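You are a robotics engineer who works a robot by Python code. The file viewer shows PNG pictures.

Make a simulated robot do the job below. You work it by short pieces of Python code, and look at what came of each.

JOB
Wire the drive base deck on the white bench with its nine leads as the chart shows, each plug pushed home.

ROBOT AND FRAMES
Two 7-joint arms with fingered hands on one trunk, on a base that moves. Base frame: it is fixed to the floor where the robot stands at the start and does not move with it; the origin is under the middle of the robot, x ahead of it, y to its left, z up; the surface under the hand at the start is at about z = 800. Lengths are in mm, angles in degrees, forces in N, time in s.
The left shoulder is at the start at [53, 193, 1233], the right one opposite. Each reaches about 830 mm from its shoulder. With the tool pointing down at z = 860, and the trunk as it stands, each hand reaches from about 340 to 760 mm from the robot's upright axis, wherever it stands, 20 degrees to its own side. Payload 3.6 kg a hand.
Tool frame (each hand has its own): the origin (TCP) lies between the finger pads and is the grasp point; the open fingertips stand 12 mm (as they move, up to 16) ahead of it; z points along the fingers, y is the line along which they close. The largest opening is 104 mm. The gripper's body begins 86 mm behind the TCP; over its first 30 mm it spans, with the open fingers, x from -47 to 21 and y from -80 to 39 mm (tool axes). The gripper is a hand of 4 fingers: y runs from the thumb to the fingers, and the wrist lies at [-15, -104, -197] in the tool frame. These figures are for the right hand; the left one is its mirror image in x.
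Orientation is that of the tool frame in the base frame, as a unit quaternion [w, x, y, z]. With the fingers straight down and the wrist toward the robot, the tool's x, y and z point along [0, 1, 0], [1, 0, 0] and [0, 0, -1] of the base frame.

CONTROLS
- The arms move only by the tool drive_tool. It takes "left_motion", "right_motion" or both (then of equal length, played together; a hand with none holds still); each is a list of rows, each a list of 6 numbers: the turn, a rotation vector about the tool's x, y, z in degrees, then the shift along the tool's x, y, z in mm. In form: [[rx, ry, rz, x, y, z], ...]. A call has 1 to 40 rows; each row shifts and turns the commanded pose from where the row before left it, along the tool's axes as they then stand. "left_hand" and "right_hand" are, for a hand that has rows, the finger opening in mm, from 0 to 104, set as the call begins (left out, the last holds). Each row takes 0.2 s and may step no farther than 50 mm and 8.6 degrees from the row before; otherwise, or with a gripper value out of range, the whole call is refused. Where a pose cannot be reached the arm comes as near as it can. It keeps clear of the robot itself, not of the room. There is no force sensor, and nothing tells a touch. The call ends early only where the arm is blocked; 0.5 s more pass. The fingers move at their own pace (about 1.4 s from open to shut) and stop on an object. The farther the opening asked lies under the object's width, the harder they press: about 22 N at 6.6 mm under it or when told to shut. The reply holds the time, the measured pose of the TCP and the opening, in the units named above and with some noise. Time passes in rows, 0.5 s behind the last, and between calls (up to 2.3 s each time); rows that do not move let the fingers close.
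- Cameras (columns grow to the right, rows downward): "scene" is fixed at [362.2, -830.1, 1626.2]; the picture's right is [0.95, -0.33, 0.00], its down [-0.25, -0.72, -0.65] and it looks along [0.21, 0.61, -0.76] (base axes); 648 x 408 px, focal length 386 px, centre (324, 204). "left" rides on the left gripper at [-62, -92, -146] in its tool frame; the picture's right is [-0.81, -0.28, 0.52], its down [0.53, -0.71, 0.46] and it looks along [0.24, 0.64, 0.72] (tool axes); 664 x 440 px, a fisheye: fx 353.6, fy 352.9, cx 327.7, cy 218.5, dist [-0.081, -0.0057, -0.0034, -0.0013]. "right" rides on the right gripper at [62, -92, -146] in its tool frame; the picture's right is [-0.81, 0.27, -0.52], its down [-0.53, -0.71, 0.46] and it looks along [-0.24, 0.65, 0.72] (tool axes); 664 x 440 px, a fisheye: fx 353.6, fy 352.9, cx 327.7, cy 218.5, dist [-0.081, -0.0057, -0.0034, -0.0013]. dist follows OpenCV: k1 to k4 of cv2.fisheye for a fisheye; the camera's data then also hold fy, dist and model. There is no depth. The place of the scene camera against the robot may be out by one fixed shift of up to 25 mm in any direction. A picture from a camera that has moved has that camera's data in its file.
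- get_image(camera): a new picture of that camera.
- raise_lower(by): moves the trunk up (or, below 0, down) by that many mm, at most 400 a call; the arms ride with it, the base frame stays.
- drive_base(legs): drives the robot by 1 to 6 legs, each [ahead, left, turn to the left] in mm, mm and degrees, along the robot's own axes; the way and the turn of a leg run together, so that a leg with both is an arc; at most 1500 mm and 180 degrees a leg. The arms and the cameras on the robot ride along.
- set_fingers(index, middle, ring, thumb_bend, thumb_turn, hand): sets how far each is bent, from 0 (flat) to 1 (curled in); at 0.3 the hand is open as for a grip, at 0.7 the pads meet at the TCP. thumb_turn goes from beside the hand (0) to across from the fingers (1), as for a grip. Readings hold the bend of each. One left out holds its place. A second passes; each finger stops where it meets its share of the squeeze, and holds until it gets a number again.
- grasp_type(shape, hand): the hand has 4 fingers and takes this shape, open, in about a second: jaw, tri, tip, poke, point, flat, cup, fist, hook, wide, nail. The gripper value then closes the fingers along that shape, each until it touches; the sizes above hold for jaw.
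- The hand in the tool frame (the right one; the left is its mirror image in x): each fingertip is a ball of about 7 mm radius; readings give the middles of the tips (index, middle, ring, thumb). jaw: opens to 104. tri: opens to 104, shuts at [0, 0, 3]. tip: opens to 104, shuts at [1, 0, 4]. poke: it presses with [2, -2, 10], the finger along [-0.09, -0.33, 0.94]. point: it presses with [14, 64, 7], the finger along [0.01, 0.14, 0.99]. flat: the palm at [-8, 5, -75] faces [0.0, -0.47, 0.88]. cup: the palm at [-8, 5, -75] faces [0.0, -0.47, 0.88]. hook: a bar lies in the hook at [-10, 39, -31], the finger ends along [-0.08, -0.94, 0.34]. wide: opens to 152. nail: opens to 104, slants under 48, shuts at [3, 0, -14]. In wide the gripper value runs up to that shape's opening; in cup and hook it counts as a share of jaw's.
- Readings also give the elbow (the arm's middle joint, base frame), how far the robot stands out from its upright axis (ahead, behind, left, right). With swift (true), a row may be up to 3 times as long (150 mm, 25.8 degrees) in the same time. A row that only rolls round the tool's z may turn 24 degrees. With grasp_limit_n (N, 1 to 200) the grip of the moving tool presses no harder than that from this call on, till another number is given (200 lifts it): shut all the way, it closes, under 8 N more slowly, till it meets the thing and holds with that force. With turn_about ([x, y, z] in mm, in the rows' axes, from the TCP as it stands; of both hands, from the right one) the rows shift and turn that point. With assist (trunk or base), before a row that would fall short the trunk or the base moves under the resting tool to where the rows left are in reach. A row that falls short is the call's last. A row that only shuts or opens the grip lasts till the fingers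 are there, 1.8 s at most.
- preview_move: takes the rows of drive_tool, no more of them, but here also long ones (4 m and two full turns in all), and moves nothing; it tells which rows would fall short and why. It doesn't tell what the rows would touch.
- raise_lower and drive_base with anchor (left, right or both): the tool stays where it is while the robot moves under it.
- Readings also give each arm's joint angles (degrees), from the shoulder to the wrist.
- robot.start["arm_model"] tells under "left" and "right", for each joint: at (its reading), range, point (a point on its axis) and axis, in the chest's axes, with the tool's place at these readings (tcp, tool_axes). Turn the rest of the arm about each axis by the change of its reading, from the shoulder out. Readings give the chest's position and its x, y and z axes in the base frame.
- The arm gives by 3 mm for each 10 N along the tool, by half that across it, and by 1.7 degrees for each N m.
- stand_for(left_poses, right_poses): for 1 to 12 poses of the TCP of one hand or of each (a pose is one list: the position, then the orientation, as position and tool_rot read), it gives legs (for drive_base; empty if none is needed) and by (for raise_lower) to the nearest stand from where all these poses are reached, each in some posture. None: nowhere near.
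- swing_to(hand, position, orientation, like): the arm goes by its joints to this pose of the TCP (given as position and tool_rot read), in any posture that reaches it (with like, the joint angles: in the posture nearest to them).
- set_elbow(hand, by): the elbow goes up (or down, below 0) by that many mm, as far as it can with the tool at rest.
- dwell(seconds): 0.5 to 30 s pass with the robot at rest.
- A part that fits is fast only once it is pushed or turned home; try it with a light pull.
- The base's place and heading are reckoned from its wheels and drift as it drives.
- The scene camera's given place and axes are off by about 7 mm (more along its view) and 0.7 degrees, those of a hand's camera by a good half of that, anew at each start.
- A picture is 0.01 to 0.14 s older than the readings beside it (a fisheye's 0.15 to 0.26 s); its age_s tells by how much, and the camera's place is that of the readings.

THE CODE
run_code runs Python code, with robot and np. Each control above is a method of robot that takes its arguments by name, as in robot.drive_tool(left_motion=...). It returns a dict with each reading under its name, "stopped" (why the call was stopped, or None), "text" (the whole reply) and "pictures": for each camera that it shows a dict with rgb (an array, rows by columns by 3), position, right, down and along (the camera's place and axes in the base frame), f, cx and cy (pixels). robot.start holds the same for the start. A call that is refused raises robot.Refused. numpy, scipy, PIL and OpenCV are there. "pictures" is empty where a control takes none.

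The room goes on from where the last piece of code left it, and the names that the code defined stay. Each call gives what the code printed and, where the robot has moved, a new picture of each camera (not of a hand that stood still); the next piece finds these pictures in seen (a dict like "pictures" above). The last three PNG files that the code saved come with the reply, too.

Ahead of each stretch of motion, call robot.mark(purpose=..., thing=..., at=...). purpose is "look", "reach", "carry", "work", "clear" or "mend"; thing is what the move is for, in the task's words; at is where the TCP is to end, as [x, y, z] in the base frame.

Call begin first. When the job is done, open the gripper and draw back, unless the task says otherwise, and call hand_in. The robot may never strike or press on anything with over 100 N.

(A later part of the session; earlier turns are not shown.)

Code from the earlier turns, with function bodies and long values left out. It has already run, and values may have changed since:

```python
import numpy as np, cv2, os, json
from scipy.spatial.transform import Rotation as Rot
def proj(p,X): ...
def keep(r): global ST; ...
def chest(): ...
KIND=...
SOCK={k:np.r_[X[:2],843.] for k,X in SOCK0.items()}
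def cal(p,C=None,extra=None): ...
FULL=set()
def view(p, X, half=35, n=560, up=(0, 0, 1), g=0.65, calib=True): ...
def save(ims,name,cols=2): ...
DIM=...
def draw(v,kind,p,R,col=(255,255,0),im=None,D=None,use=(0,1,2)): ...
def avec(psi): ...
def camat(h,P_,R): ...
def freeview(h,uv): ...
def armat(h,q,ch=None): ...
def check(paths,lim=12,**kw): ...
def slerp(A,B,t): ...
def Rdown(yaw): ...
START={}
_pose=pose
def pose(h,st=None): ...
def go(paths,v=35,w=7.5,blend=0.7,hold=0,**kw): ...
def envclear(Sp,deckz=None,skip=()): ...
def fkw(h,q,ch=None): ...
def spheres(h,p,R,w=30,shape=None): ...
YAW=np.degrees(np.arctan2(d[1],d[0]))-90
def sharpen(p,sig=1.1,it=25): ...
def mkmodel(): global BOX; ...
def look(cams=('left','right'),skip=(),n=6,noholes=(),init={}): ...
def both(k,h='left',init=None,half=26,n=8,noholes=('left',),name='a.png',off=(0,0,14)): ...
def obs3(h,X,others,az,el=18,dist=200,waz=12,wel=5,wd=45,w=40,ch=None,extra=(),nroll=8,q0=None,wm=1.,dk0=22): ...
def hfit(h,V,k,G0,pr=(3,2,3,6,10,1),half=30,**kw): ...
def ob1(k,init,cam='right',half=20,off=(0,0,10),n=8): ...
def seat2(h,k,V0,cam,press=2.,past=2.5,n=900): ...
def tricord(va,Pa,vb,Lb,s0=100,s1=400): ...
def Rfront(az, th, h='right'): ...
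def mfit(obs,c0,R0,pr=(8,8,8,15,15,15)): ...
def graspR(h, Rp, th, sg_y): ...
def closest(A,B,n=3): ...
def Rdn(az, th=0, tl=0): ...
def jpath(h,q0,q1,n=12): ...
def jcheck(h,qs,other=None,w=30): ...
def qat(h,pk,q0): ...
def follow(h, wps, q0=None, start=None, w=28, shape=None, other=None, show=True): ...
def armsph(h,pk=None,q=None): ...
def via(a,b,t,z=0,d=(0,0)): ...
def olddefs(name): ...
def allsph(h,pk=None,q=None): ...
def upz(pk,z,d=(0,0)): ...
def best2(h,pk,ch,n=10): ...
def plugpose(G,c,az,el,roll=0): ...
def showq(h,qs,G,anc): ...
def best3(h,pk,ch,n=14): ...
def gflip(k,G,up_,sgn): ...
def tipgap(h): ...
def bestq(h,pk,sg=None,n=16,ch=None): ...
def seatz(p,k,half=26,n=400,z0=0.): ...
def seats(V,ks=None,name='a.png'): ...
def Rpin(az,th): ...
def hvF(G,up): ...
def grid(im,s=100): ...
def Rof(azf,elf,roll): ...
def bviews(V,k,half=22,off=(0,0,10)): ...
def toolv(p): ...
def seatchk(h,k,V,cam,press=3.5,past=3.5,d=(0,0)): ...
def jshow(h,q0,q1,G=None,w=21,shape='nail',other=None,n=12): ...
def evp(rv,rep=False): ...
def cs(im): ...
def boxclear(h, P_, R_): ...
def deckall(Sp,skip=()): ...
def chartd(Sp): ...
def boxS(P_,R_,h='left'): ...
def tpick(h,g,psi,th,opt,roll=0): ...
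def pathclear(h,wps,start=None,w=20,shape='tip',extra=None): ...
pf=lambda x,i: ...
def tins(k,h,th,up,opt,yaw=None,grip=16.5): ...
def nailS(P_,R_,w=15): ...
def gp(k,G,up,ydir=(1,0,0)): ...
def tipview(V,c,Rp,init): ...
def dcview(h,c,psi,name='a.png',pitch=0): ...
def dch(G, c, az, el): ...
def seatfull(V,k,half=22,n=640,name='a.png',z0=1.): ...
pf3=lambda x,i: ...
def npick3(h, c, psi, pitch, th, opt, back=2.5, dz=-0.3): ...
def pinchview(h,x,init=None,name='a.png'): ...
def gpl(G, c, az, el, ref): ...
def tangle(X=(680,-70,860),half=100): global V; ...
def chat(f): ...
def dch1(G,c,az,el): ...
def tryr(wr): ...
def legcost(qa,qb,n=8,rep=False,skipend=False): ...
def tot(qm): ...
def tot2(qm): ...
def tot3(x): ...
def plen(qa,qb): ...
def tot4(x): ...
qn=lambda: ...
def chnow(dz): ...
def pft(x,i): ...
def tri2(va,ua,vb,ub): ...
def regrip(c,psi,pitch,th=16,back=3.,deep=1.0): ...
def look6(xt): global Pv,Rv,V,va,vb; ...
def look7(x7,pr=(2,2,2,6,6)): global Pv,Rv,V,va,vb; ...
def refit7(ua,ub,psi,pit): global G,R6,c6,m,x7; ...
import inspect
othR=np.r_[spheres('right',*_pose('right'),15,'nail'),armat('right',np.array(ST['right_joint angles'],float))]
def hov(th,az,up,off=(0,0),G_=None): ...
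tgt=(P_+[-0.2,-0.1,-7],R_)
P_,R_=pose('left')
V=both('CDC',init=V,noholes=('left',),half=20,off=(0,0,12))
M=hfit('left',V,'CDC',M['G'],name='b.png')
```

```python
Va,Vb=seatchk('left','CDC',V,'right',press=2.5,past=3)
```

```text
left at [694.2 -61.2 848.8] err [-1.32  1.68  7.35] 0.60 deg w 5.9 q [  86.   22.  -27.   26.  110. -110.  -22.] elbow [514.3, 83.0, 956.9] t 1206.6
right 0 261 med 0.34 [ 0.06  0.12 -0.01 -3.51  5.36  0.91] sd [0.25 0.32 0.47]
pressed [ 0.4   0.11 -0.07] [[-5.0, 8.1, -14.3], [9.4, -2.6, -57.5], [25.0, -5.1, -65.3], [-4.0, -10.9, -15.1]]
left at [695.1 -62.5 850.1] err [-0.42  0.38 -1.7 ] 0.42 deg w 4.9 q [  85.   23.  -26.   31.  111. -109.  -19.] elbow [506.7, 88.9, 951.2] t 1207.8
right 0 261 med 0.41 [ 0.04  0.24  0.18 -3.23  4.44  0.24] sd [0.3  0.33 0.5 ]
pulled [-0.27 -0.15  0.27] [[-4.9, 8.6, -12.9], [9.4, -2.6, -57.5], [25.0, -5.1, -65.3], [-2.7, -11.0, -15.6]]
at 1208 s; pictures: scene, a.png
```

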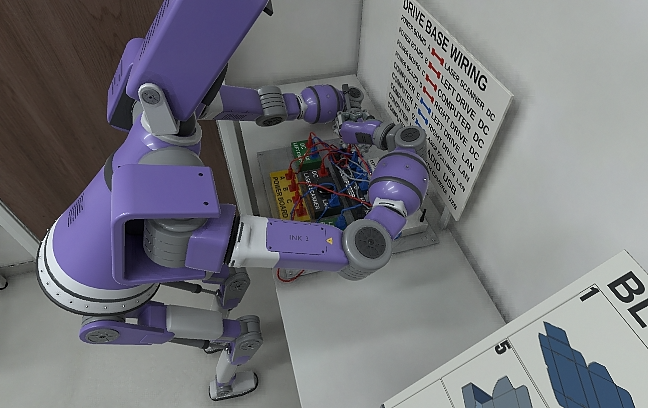

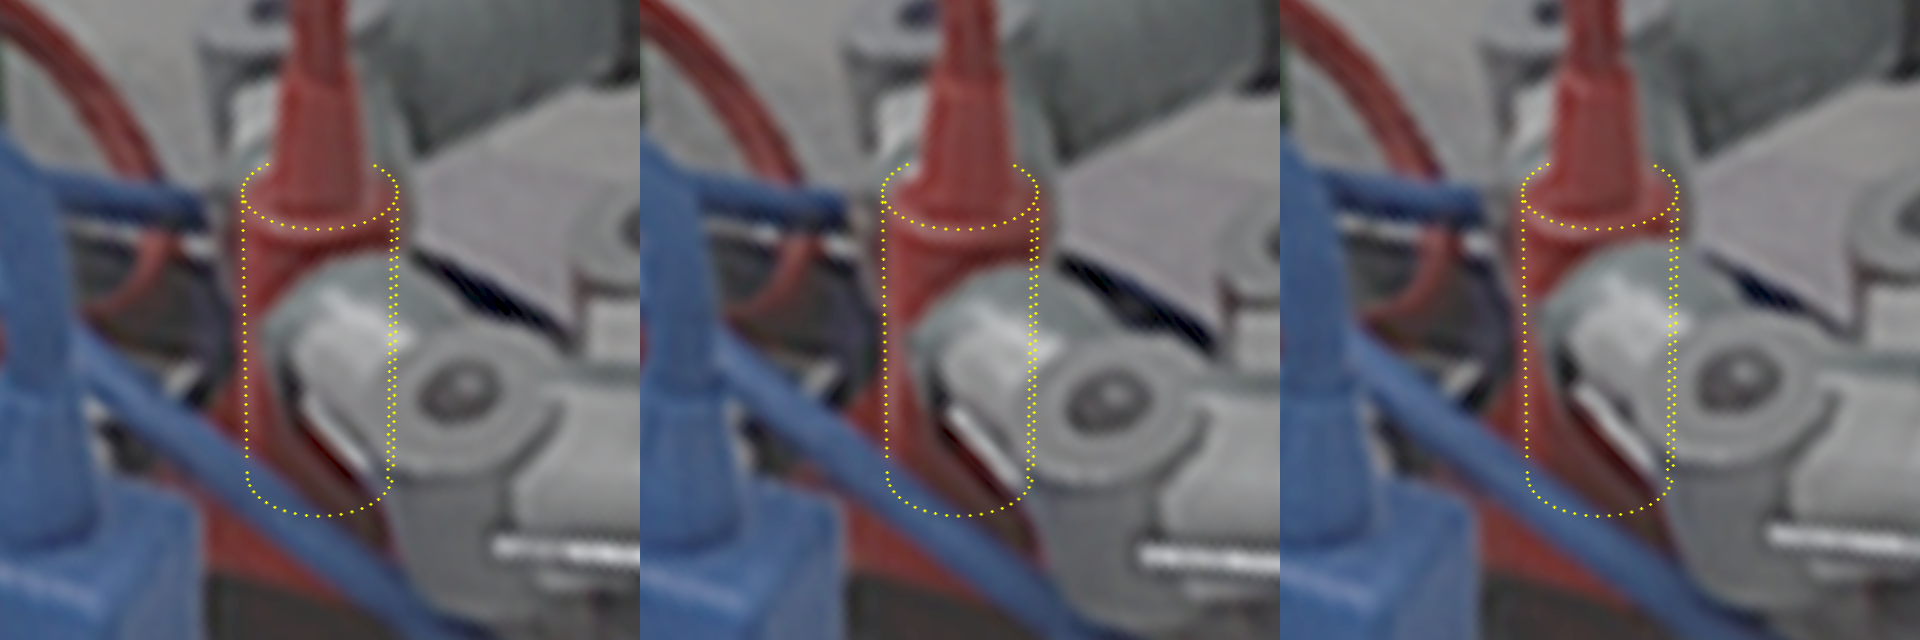

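```python
FULL.add('CDC');mkmodel()
P_,R_=pose('left');P0=_pose('left')[0]
Rb=Rot.from_rotvec(np.radians(8)*R_[:,1]).as_matrix()
for s in (1,-1):
    R2=Rot.from_rotvec(s*np.radians(10)*R_[:,1]).as_matrix()@R_;print(s,R2[:,2])
s=1 if (Rot.from_rotvec(np.radians(10)*R_[:,1]).as_matrix()@R_)[2,2]<R_[2,2] else -1
R2=Rot.from_rotvec(s*np.radians(8)*R_[:,1]).as_matrix()@R_;R3=Rot.from_rotvec(s*np.radians(22)*R_[:,1]).as_matrix()@R_
a=avec(40)
wp=[(P0+a*8+[0,0,6],R_),(P0+a*16+[0,0,18],R2),(P0+a*30+[0,0,48],R3)]
follow('left',wp,w=17,shape='nail',other=othR)
check({'left':wp},v=9,w=4)
```

```text
1 [-0.74 -0.57 -0.34]
-1 [-0.79 -0.62 -0.  ]
n 6 err 0.1 margin 5 {'back': 56, 'chart': 34, 'bench': 18, 'deck': -2} body 218 other 75 q [  88   30  -28   50  105 -104  -16] elbow [505. 125. 972.]
left max err 0.3 q end [  88.   30.  -28.   50.  105. -104.  -16.] elbow [505. 125. 972.] wrist [793. 145. 993.]
  clear {'left': 191, 'door': 124, 'back': 56, 'chart': 34, 'poster': 656, 'bench': 17, 'deck': -8} q6 max 111 worst elbow y 166
rows 9 between arms 75
NOT OK: every row is in reach
at 1208 s; pictures: scene
```

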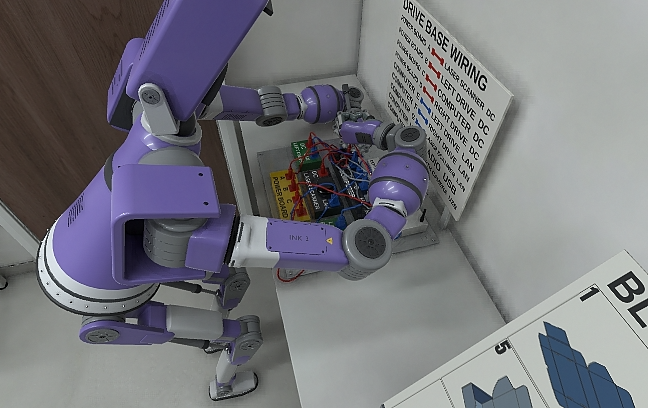

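```python
robot.mark(purpose='clear',thing='red plug in COMPUTER DC',at=[float(x) for x in wp[-1][0]])
P_,R_=pose('left')
go({'left':[(P_+[0,0,-1],R_)]},v=1,hold=1,left_hand=16)
print(ST['left_fingertips'])
go({'left':wp},v=9,w=4)
V=look(n=8,noholes=('left',),init={c:V[c]['pnp'] for c in V})
ims=[]
for c in ('left','right'):
    pp=sharpen(V[c],1.0,12) if c=='right' else V[c];v=view(cal(pp,extra=pp['pnp']),SOCK['CDC']+[0,-15,20],60,900,calib=False,g=.5);ims.append(v['rgb'])
save(ims,'b.png')
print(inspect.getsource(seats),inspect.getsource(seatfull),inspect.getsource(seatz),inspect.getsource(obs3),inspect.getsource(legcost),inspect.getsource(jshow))
```

```text
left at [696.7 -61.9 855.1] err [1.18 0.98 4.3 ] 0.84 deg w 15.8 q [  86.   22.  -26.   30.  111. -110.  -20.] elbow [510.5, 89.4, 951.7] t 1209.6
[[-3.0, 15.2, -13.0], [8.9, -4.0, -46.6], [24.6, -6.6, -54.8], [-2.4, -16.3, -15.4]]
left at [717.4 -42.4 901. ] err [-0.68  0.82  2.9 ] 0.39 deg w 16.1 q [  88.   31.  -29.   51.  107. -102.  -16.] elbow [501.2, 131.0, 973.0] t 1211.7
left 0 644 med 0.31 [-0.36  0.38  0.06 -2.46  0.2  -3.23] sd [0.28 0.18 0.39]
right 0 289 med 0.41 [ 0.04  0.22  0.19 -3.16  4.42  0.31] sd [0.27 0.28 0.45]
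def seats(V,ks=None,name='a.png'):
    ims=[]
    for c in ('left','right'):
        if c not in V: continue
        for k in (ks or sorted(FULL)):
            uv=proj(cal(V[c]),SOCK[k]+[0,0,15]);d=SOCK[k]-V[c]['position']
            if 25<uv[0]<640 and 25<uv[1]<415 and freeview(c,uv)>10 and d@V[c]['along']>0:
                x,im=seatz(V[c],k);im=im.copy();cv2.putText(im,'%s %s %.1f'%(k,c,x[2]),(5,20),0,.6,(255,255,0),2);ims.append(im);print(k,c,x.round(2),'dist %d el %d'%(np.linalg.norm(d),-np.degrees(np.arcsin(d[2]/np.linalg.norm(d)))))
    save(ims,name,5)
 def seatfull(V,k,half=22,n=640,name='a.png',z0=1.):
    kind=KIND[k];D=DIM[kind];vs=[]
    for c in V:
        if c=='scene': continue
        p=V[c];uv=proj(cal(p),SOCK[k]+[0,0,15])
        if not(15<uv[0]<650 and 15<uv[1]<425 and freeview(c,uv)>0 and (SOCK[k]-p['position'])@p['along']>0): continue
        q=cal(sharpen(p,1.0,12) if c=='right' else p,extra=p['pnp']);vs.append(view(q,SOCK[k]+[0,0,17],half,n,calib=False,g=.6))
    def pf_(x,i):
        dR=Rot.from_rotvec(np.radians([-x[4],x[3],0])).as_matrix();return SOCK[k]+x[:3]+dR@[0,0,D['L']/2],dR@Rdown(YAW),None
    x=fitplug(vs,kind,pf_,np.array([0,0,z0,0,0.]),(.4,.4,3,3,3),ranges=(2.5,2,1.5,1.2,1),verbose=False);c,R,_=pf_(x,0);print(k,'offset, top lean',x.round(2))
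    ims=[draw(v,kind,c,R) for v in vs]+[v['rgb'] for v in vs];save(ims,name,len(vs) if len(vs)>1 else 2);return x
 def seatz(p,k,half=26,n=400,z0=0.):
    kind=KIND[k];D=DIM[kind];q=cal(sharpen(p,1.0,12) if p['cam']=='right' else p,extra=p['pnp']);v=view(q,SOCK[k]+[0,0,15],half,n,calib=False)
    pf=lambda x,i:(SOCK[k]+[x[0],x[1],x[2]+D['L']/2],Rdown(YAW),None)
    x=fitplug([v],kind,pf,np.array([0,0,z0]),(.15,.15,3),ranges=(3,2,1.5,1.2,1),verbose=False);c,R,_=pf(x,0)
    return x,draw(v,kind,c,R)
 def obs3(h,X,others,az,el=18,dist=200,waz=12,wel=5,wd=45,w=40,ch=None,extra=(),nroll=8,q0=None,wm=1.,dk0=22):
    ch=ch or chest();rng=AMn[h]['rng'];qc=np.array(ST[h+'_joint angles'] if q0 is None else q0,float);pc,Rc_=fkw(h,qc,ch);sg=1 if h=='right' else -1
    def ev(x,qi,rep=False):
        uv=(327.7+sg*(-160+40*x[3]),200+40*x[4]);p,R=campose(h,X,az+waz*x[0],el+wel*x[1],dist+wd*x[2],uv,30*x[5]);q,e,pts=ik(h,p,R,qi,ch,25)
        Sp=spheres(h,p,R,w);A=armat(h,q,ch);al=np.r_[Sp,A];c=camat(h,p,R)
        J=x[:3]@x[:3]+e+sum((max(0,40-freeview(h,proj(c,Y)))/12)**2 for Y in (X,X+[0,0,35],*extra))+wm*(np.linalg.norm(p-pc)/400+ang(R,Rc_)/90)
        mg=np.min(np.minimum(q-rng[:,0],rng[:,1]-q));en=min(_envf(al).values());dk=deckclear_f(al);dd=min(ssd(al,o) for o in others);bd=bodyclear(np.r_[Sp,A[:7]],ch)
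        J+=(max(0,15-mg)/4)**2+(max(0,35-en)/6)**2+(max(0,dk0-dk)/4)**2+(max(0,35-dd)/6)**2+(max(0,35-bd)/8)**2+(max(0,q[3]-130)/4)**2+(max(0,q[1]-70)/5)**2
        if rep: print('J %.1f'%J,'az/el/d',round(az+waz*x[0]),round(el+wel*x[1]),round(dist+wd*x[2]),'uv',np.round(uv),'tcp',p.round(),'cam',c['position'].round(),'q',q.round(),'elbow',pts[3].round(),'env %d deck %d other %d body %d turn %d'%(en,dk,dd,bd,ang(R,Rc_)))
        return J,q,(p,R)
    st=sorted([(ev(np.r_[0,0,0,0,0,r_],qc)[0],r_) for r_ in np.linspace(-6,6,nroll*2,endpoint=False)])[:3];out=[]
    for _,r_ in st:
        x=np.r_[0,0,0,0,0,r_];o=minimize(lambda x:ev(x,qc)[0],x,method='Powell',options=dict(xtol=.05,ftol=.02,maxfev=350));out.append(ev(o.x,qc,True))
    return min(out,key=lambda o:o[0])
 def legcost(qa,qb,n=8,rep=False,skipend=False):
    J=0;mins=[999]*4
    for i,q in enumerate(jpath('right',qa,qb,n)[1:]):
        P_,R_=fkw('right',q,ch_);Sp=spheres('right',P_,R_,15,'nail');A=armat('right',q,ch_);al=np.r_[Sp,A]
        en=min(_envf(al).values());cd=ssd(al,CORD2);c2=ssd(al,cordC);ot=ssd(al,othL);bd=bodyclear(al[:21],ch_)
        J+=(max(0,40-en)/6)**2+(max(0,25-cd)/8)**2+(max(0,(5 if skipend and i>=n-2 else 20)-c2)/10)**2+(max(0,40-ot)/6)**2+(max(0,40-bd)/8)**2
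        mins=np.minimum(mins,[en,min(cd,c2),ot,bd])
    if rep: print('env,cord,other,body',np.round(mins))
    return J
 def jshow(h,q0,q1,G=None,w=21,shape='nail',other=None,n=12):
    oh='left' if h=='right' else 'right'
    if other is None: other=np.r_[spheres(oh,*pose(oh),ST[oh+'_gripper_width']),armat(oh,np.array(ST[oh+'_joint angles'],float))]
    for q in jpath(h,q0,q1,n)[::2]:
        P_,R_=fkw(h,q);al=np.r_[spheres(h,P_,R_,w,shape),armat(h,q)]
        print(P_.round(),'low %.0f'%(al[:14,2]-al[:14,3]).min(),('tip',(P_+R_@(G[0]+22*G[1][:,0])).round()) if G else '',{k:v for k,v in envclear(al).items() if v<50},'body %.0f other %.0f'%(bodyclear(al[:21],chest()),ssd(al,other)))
at 1212 s; pictures: scene, left, b.png
```

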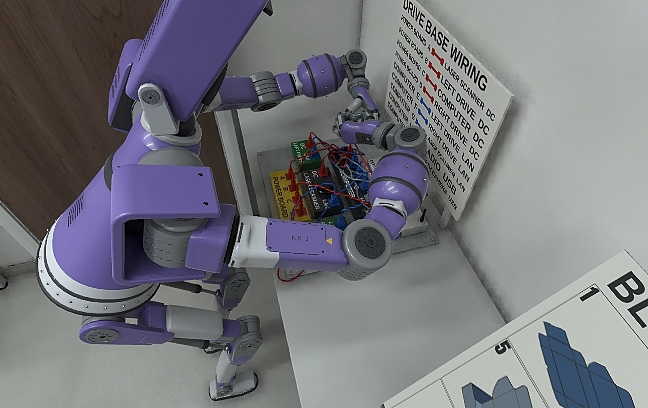

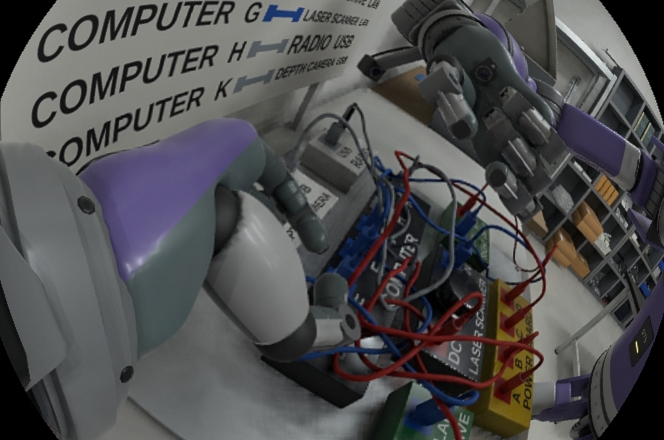

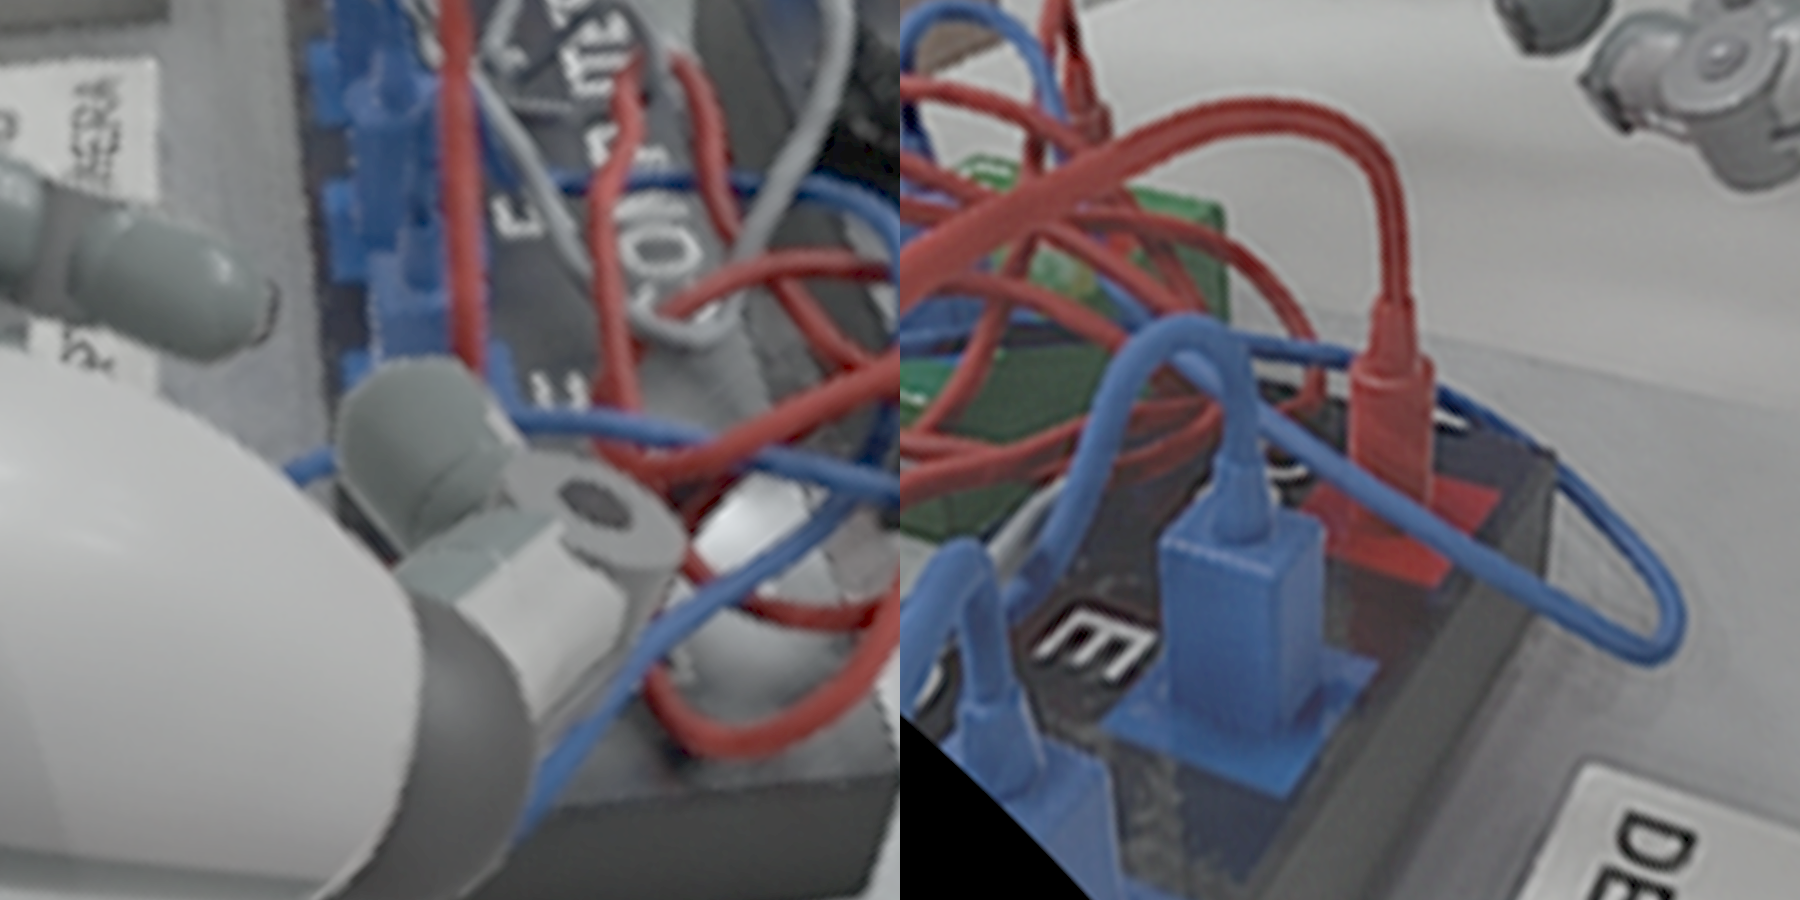

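```python
seats(V)
p=V['left'];ims=[]
for X in (SOCK['RAD'],SOCK['H'],SOCK['RDLAN'],SOCK['D']):
    ims.append(view(cal(p,extra=p['pnp']),X+[0,0,20],55,490,calib=False,g=.6)['rgb'])
save(ims,'b.png',4)
```

```text
A left [ 0.06 -0.04 -0.88] dist 337 el 35
B left [-0.21  0.22  0.83] dist 363 el 32
C left [-0.08  0.06 -0.31] dist 392 el 29
D left [-0.36  0.26 -0.9 ] dist 424 el 27
H left [ 0.2  -0.02 -0.15] dist 369 el 31
K left [-0.   -0.    1.67] dist 407 el 28
LSDC left [-0.16  0.11  1.28] dist 297 el 40
LSLAN left [-0.16  0.08 -0.01] dist 379 el 30
RDDC left [-0.14  0.05 -2.52] dist 485 el 23
RDLAN left [ 0.19 -0.08  0.42] dist 443 el 25
CDC right [0.29 0.04 0.86] dist 220 el 32
E right [0.57 0.35 0.08] dist 188 el 38
LDDC right [-0.04 -0.03  0.13] dist 319 el 21
LDLAN right [0.1  0.06 1.64] dist 285 el 24
at 1212 s; pictures: a.png, b.png
```

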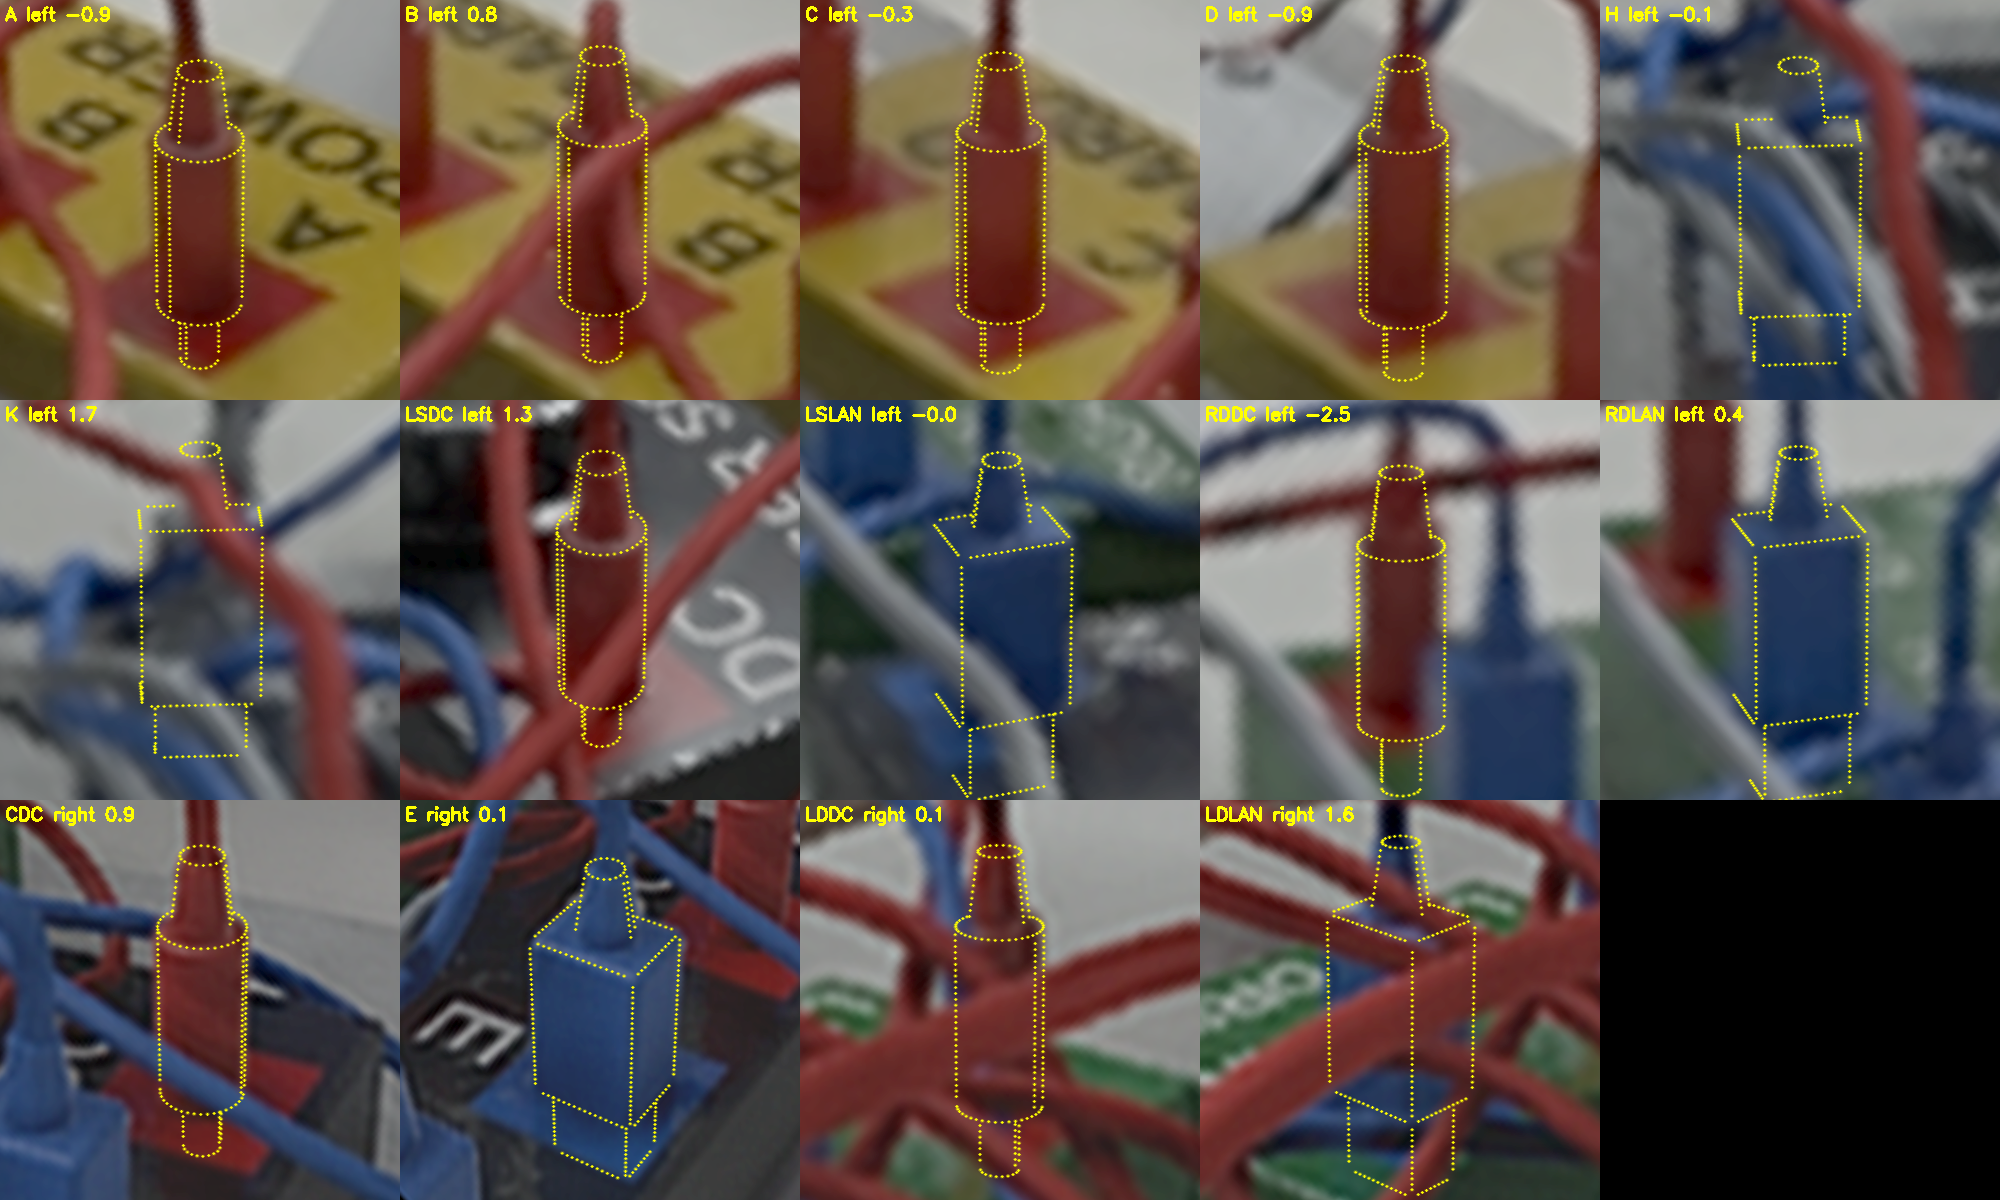

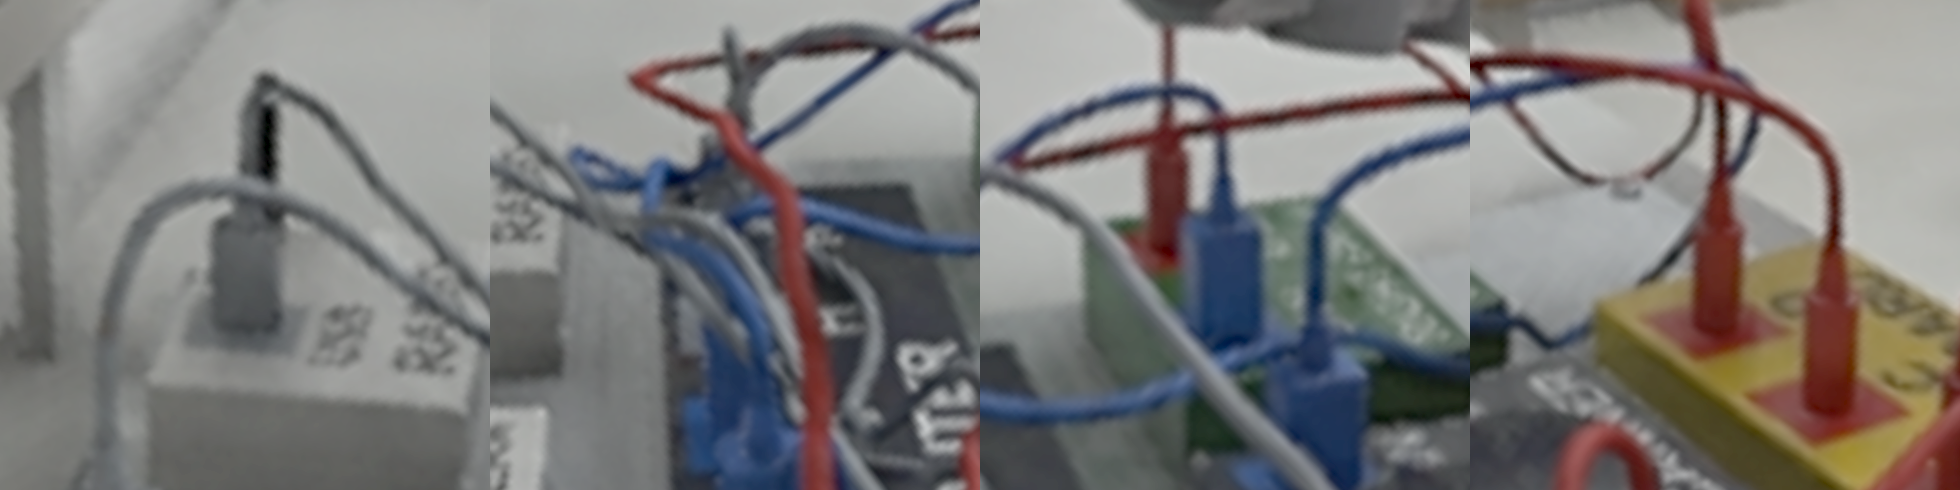

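```python
START.clear();ch_=chest();othL=np.r_[spheres('left',*_pose('left'),16,'nail'),armat('left',np.array(ST['left_joint angles'],float))]
q0=np.array(ST['right_joint angles'],float);print(q0,ST['right_elbow'],ch_)
def vis(h,P_,R_,ks=('H','K','RAD','DEP','G','F','RDLAN','RDDC','D','LSLAN')):
    c=camat(h,P_,R_);o={}
    for k in ks:
        X=SOCK[k]+[0,0,12];d=X-c['position'];uv=proj(c,X)
        if d@c['along']>0 and freeview(h,uv)>10: o[k]=(int(np.linalg.norm(d)),int(np.degrees(np.arctan2(d[1],d[0]))),int(-np.degrees(np.arcsin(d[2]/np.linalg.norm(d)))))
    return c['position'].round(),o
qb=np.array([101,16,-87,104,-38,22,45.]);qa=np.array([25,43,-51,138,-64,5,52.])
for q in list(jpath('right',q0,qb,6))+list(jpath('right',qb,qa,6))[1:]:
    P_,R_=fkw('right',q);al=np.r_[spheres('right',P_,R_,15,'nail'),armat('right',q)];print(P_.round(),vis('right',P_,R_),{k:v for k,v in envclear(al).items() if v<70})
X=(SOCK['H']+SOCK['K']+SOCK['RAD'])/3+[0,0,10]
o1=obs3('right',X,[othL],az=85,el=22,dist=230,waz=25,wel=6,wd=50,w=15,extra=[SOCK[k]+[0,0,12] for k in ('H','K','RAD','DEP')],dk0=60)
print(vis('right',*o1[2]))
```

```text
[102.2  18.5 -70.   73.7 -35.7  67.8  -1.1] [548.8, -478.5, 1011.0] (array([ 242.6, -210. , 1117.2]), array([[ 0.85,  0.  ,  0.53],
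       [-0.  ,  1.  , -0.  ],
       [-0.53,  0.  ,  0.85]]))
[691. -63. 990.] (array([ 770., -225.,  957.]), {}) {'chart': 35, 'deck': 65}
[673. -39. 981.] (array([ 742., -206.,  948.]), {}) {'chart': 59, 'deck': 55}
[653. -18. 972.] (array([ 710., -189.,  939.]), {}) {'deck': 30}
[630.   1. 964.] (array([ 676., -174.,  931.]), {}) {'deck': 20}
[604.  16. 958.] (array([ 639., -160.,  924.]), {}) {'deck': 38}
[575.  29. 953.] (array([ 600., -150.,  918.]), {}) {'deck': 28}
[546.  38. 949.] (array([ 559., -141.,  915.]), {}) {'deck': 25}
[534.  18. 939.] (array([ 528., -157.,  887.]), {}) {'bench': 36, 'deck': -10}
[526.  -7. 927.] (array([ 496., -177.,  864.]), {}) {'bench': -3, 'deck': -12}
[518. -37. 912.] (array([ 462., -199.,  845.]), {}) {'bench': -28, 'deck': -20}
[507. -71. 896.] (array([ 428., -223.,  832.]), {}) {'bench': -17, 'deck': -14}
[ 492. -105.  880.] (array([ 391., -248.,  824.]), {}) {'bench': -19, 'deck': 3}
[ 472. -140.  868.] (array([ 354., -273.,  823.]), {}) {'bench': 4, 'deck': -3}
J 1.0 az/el/d 92 22 230 uv [167. 214.] tcp [ 726. -295.  957.] cam [ 729. -477.  936.] q [ 99.  50. -69.  82. -28.  71.  18.] elbow [ 466. -625. 1028.] env 34 deck 59 other 232 body 261 turn 32
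J 1.3 az/el/d 94 22 249 uv [196. 210.] tcp [ 737. -310.  950.] cam [ 736. -494.  944.] q [102.  50. -71.  80. -31.  72.  20.] elbow [ 469. -625. 1038.] env 36 deck 59 other 243 body 261 turn 35
J 1.0 az/el/d 94 22 228 uv [166. 198.] tcp [ 725. -293.  960.] cam [ 736. -474.  935.] q [ 98.  50. -68.  82. -28.  72.  12.] elbow [ 465. -624. 1024.] env 34 deck 59 other 231 body 261 turn 27
(array([ 736., -474.,  935.]), {'H': (264, 100, 18), 'K': (224, 103, 21), 'RAD': (205, 75, 23), 'DEP': (318, 79, 15), 'G': (305, 98, 15), 'F': (346, 96, 13), 'LSLAN': (307, 117, 15)})
at 1212 s; pictures: none, as the robot has not moved
```

```python
pR=(o1[2][0]+[-8,0,12],o1[2][1])
othR2=np.r_[spheres('right',*pR,15,'nail'),armat('right',o1[1])]
X=(SOCK['LDDC']+SOCK['LDLAN'])/2+[0,0,10]
o2=obs3('left',X,[othR2],az=-125,el=24,dist=230,waz=20,wel=6,wd=50,w=16,extra=[SOCK[k]+[0,0,12] for k in ('LDDC','LDLAN','LSDC')],dk0=70)
print(vis('left',*o2[2],ks=('LDDC','LDLAN','LSDC','CDC','A','B','E')))
print(ST['left_joint angles'],_pose('left'))
```

```text
J 1.4 az/el/d -111 24 227 uv [556. 188.] tcp [749.  42. 861.] cam [680. 192. 941.] q [  83.   36.  -18.   44.  109. -100.  -78.] elbow [479. 157. 965.] env 42 deck 71 other 320 body 241 turn 55
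J 12.7 az/el/d -130 25 237 uv [485. 200.] tcp [577.  92. 917.] cam [743. 162. 951.] q [ 136.   51. -142.   63.  155. -113.   67.] elbow [ 470.  214. 1132.] env 35 deck 69 other 382 body 256 turn 127
J 6.1 az/el/d -84 24 223 uv [476.  85.] tcp [675.  46. 970.] cam [584. 202. 939.] q [  40.   41.   20.  106.  116.  -81. -129.] elbow [320. 196. 885.] env 33 deck 77 other 309 body 248 turn 138
(array([680., 192., 941.]), {'LDDC': (205, -113, 25), 'LDLAN': (246, -109, 21), 'LSDC': (314, -104, 16), 'CDC': (260, -84, 20), 'A': (334, -120, 15), 'B': (373, -117, 13), 'E': (302, -86, 17)})
[87.9, 31.0, -29.2, 51.3, 106.8, -102.5, -16.1] (array([717.4, -42.4, 901. ]), array([[ 0.4 ,  0.62, -0.67],
       [ 0.35, -0.78, -0.52],
       [-0.85, -0.02, -0.53]]))
at 1212 s; pictures: none, as the robot has not moved
```

```python
pL=(o2[2][0]+[-25,25,22],o2[2][1]);print(vis('left',*pL,ks=('LDDC','LDLAN','LSDC','CDC','A','B','E')),vis('right',*pR))
P_,R_=pose('left');wl=[((P_+pL[0])/2+[3,0,18],slerp(R_,pL[1],.3)),pL]
P_,R_=pose('right');wr=[((P_+pR[0])/2+[-12,0,15],slerp(R_,pR[1],.5)),pR]
follow('left',wl,w=16,shape='nail');follow('right',wr,w=15,shape='nail')
ok=check({'left':wl,'right':wr},v=22,w=5);print(ok)
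```

```text
(array([655., 217., 963.]), {'LDDC': (229, -104, 29), 'LDLAN': (271, -102, 24), 'LSDC': (340, -99, 19), 'CDC': (294, -80, 22), 'A': (351, -114, 18), 'B': (390, -112, 16), 'E': (335, -81, 19)}) (array([ 728., -474.,  947.]), {'H': (266, 98, 20), 'K': (227, 100, 24), 'RAD': (212, 73, 26), 'DEP': (322, 78, 17), 'G': (307, 96, 18), 'F': (349, 95, 15), 'LSLAN': (307, 116, 18)})
n 10 err 0.0 margin 11 {'door': 58, 'chart': 36, 'deck': 30} body 234 other 999 q [  79   41  -15   53  112 -102  -73] elbow [455. 180. 961.]
n 9 err 0.0 margin 42 {'chart': 36, 'poster': 29, 'deck': 50} body 216 other 999 q [ 99  51 -68  85 -28  70  14] elbow [ 460. -630. 1030.]
left max err 0.3 q end [  79.   41.  -15.   53.  112. -102.  -73.] elbow [455. 180. 961.] wrist [731. 267. 983.]
  clear {'left': 86, 'door': 58, 'back': 60, 'chart': 36, 'poster': 671, 'bench': 65, 'deck': 29} q6 max 104 worst elbow y 225
right max err 0.3 q end [ 99.  51. -68.  85. -27.  70.  14.] elbow [ 460. -630. 1030.] wrist [ 722. -508. 1034.]
  clear {'left': 480, 'door': 465, 'back': 77, 'chart': 35, 'poster': 29, 'bench': 102, 'deck': 49} q6 max 70 worst elbow y -637
rows 14 between arms 73
True
at 1212 s; pictures: scene
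```

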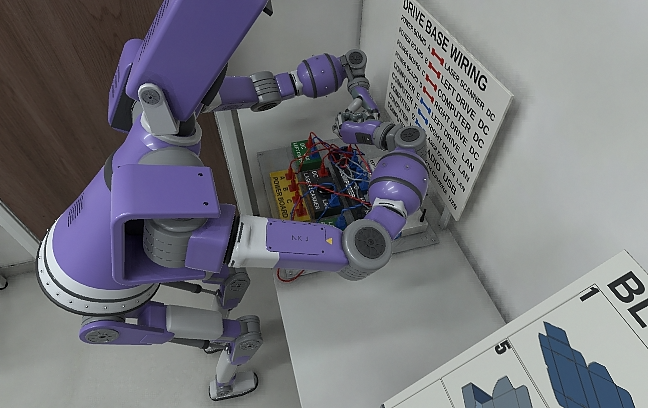

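```python
pR=(o1[2][0]+[-5,25,12],o1[2][1]);print(vis('right',*pR))
P_,R_=pose('right');wr=[((P_+pR[0])/2+[-12,0,15],slerp(R_,pR[1],.5)),pR]
if check({'left':wl,'right':wr},lim=30,v=22,w=5):
    robot.mark(purpose='clear',thing='both hands away from the wired deck',at=[float(x) for x in pR[0]])
    go({'left':wl,'right':wr},v=22,w=5)
    V=look(n=10)
    seats(V)
```

```text
(array([ 731., -449.,  947.]), {'H': (244, 100, 23), 'K': (206, 103, 27), 'RAD': (191, 71, 30), 'DEP': (298, 77, 18), 'G': (284, 97, 19), 'F': (325, 96, 17), 'LSLAN': (288, 119, 19)})
left max err 0.3 q end [  79.   41.  -15.   53.  112. -102.  -73.] elbow [455. 180. 961.] wrist [731. 267. 983.]
  clear {'left': 86, 'door': 58, 'back': 60, 'chart': 36, 'poster': 671, 'bench': 65, 'deck': 29} q6 max 104 worst elbow y 225
right max err 0.2 q end [ 99.  49. -68.  86. -29.  67.  15.] elbow [ 470. -620. 1028.] wrist [ 725. -483. 1034.]
  clear {'left': 479, 'door': 465, 'back': 77, 'chart': 35, 'poster': 39, 'bench': 102, 'deck': 50} q6 max 68 worst elbow y -627
rows 14 between arms 73
left at [723.5  67.6 883.4] err [-0.05  1.09 -0.02] 0.34 deg w 16.1 q [  78.   40.  -13.   53.  110. -103.  -73.] elbow [457.1, 176.9, 959.4] t 1215.3
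right at [ 720.9 -269.5  972.4] err [ 0.55 -1.35  0.22] 0.15 deg w 15.3 q [ 98.  48. -66.  86. -30.  68.  15.] elbow [469.5, -618.9, 1026.6] t 1215.3
left 0 1 med 0.00 [-0.  0.  0.  0.  0.  0.] sd [2. 2. 2.]
right 0 665 med 0.51 [ 0.05  0.2   0.19 -2.22  5.26  1.41] sd [0.18 0.16 0.26]
A left [ 0. -0.  0.] dist 355 el 20
B left [ 0. -0.  0.] dist 394 el 18
C left [0. 0. 0.] dist 434 el 16
CDC left [ 0.    0.   -0.01] dist 300 el 24
D left [ 0.  0. -0.] dist 475 el 15
E left [-0. -0.  0.] dist 340 el 21
F left [ 0.  0. -0.] dist 380 el 19
G left [ 0.  0. -0.] dist 422 el 17
H left [-0.   -0.    0.22] dist 463 el 15
K left [ 0.   -0.    1.08] dist 506 el 14
LDDC left [ 0. -0. -0.] dist 236 el 31
LDLAN left [-0.  0.  0.] dist 277 el 26
LSDC left [-0. -0.  0.] dist 345 el 21
LSLAN left [0. 0. 0.] dist 451 el 15
RDDC left [ 0. -0.  0.] dist 570 el 12
RDLAN left [0. 0. 0.] dist 523 el 13
CDC right [0.34 0.02 1.24] dist 414 el 15
DEP right [-0.12  0.05  1.23] dist 304 el 20
E right [0.31 0.03 0.57] dist 372 el 16
F right [-0.02 -0.01  1.67] dist 330 el 18
G right [-0.01 -0.    0.33] dist 290 el 21
H right [0.31 0.06 1.87] dist 250 el 25
K right [0.31 0.06 0.37] dist 213 el 30
LDDC right [-0.06 -0.02 -3.  ] dist 501 el 12
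LDLAN right [-0.03 -0.01 -3.24] dist 457 el 13
LSDC right [-0.29 -0.11  2.34] dist 388 el 16
LSLAN right [0.07 0.01 0.26] dist 293 el 21
RAD right [-0.25  0.18  1.09] dist 198 el 32
at 1215 s; pictures: scene, right, left
```

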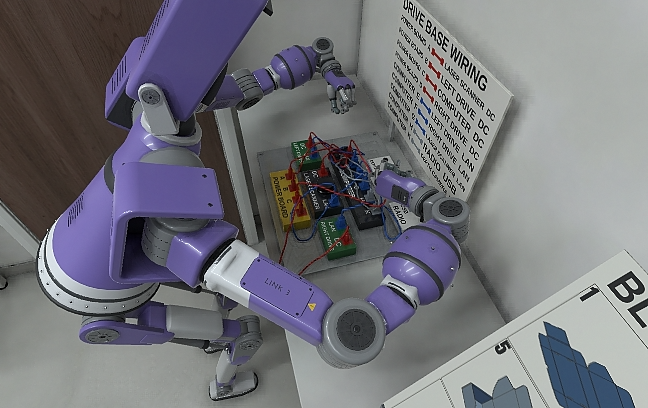

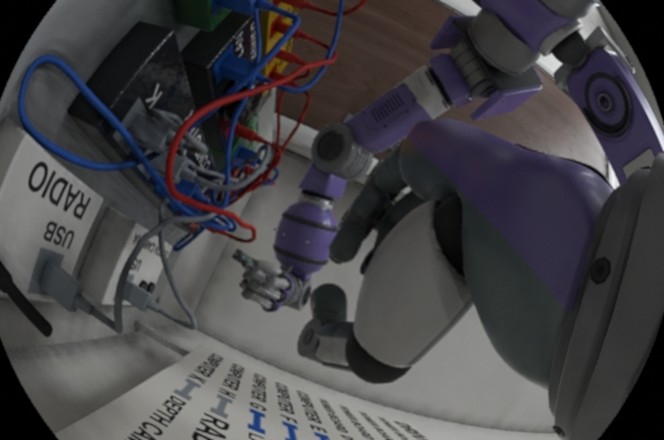

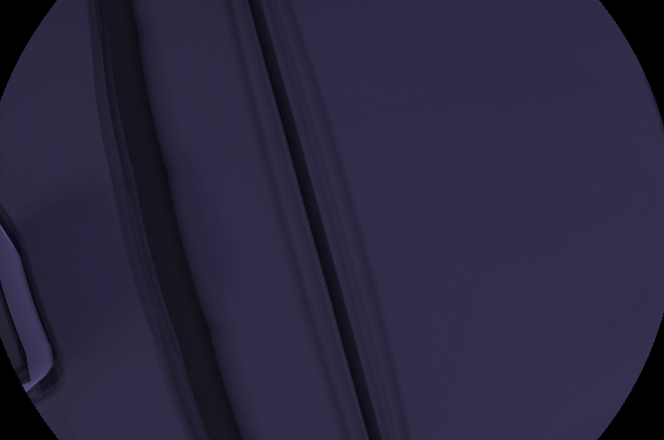

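```python
VR={'right':V['right']}
ims=[]
for k in ('K','H','RAD','DEP','G','F'):
    p=V['right'];q=cal(sharpen(p,1.0,12),extra=p['pnp']);v=view(q,SOCK[k]+[0,0,15],30,640,calib=False,g=.55)
    im=draw(v,KIND[k],SOCK[k]+[0,0,DIM[KIND[k]]['L']/2+.8],Rdown(YAW),use=(0,));ims.append((v['rgb'],im))
save([a for a,b in ims[:3]]+[b for a,b in ims[:3]],'a.png',3)
save([a for a,b in ims[3:]]+[b for a,b in ims[3:]],'b.png',3)
```

```text
at 1215 s; pictures: a.png, b.png
```

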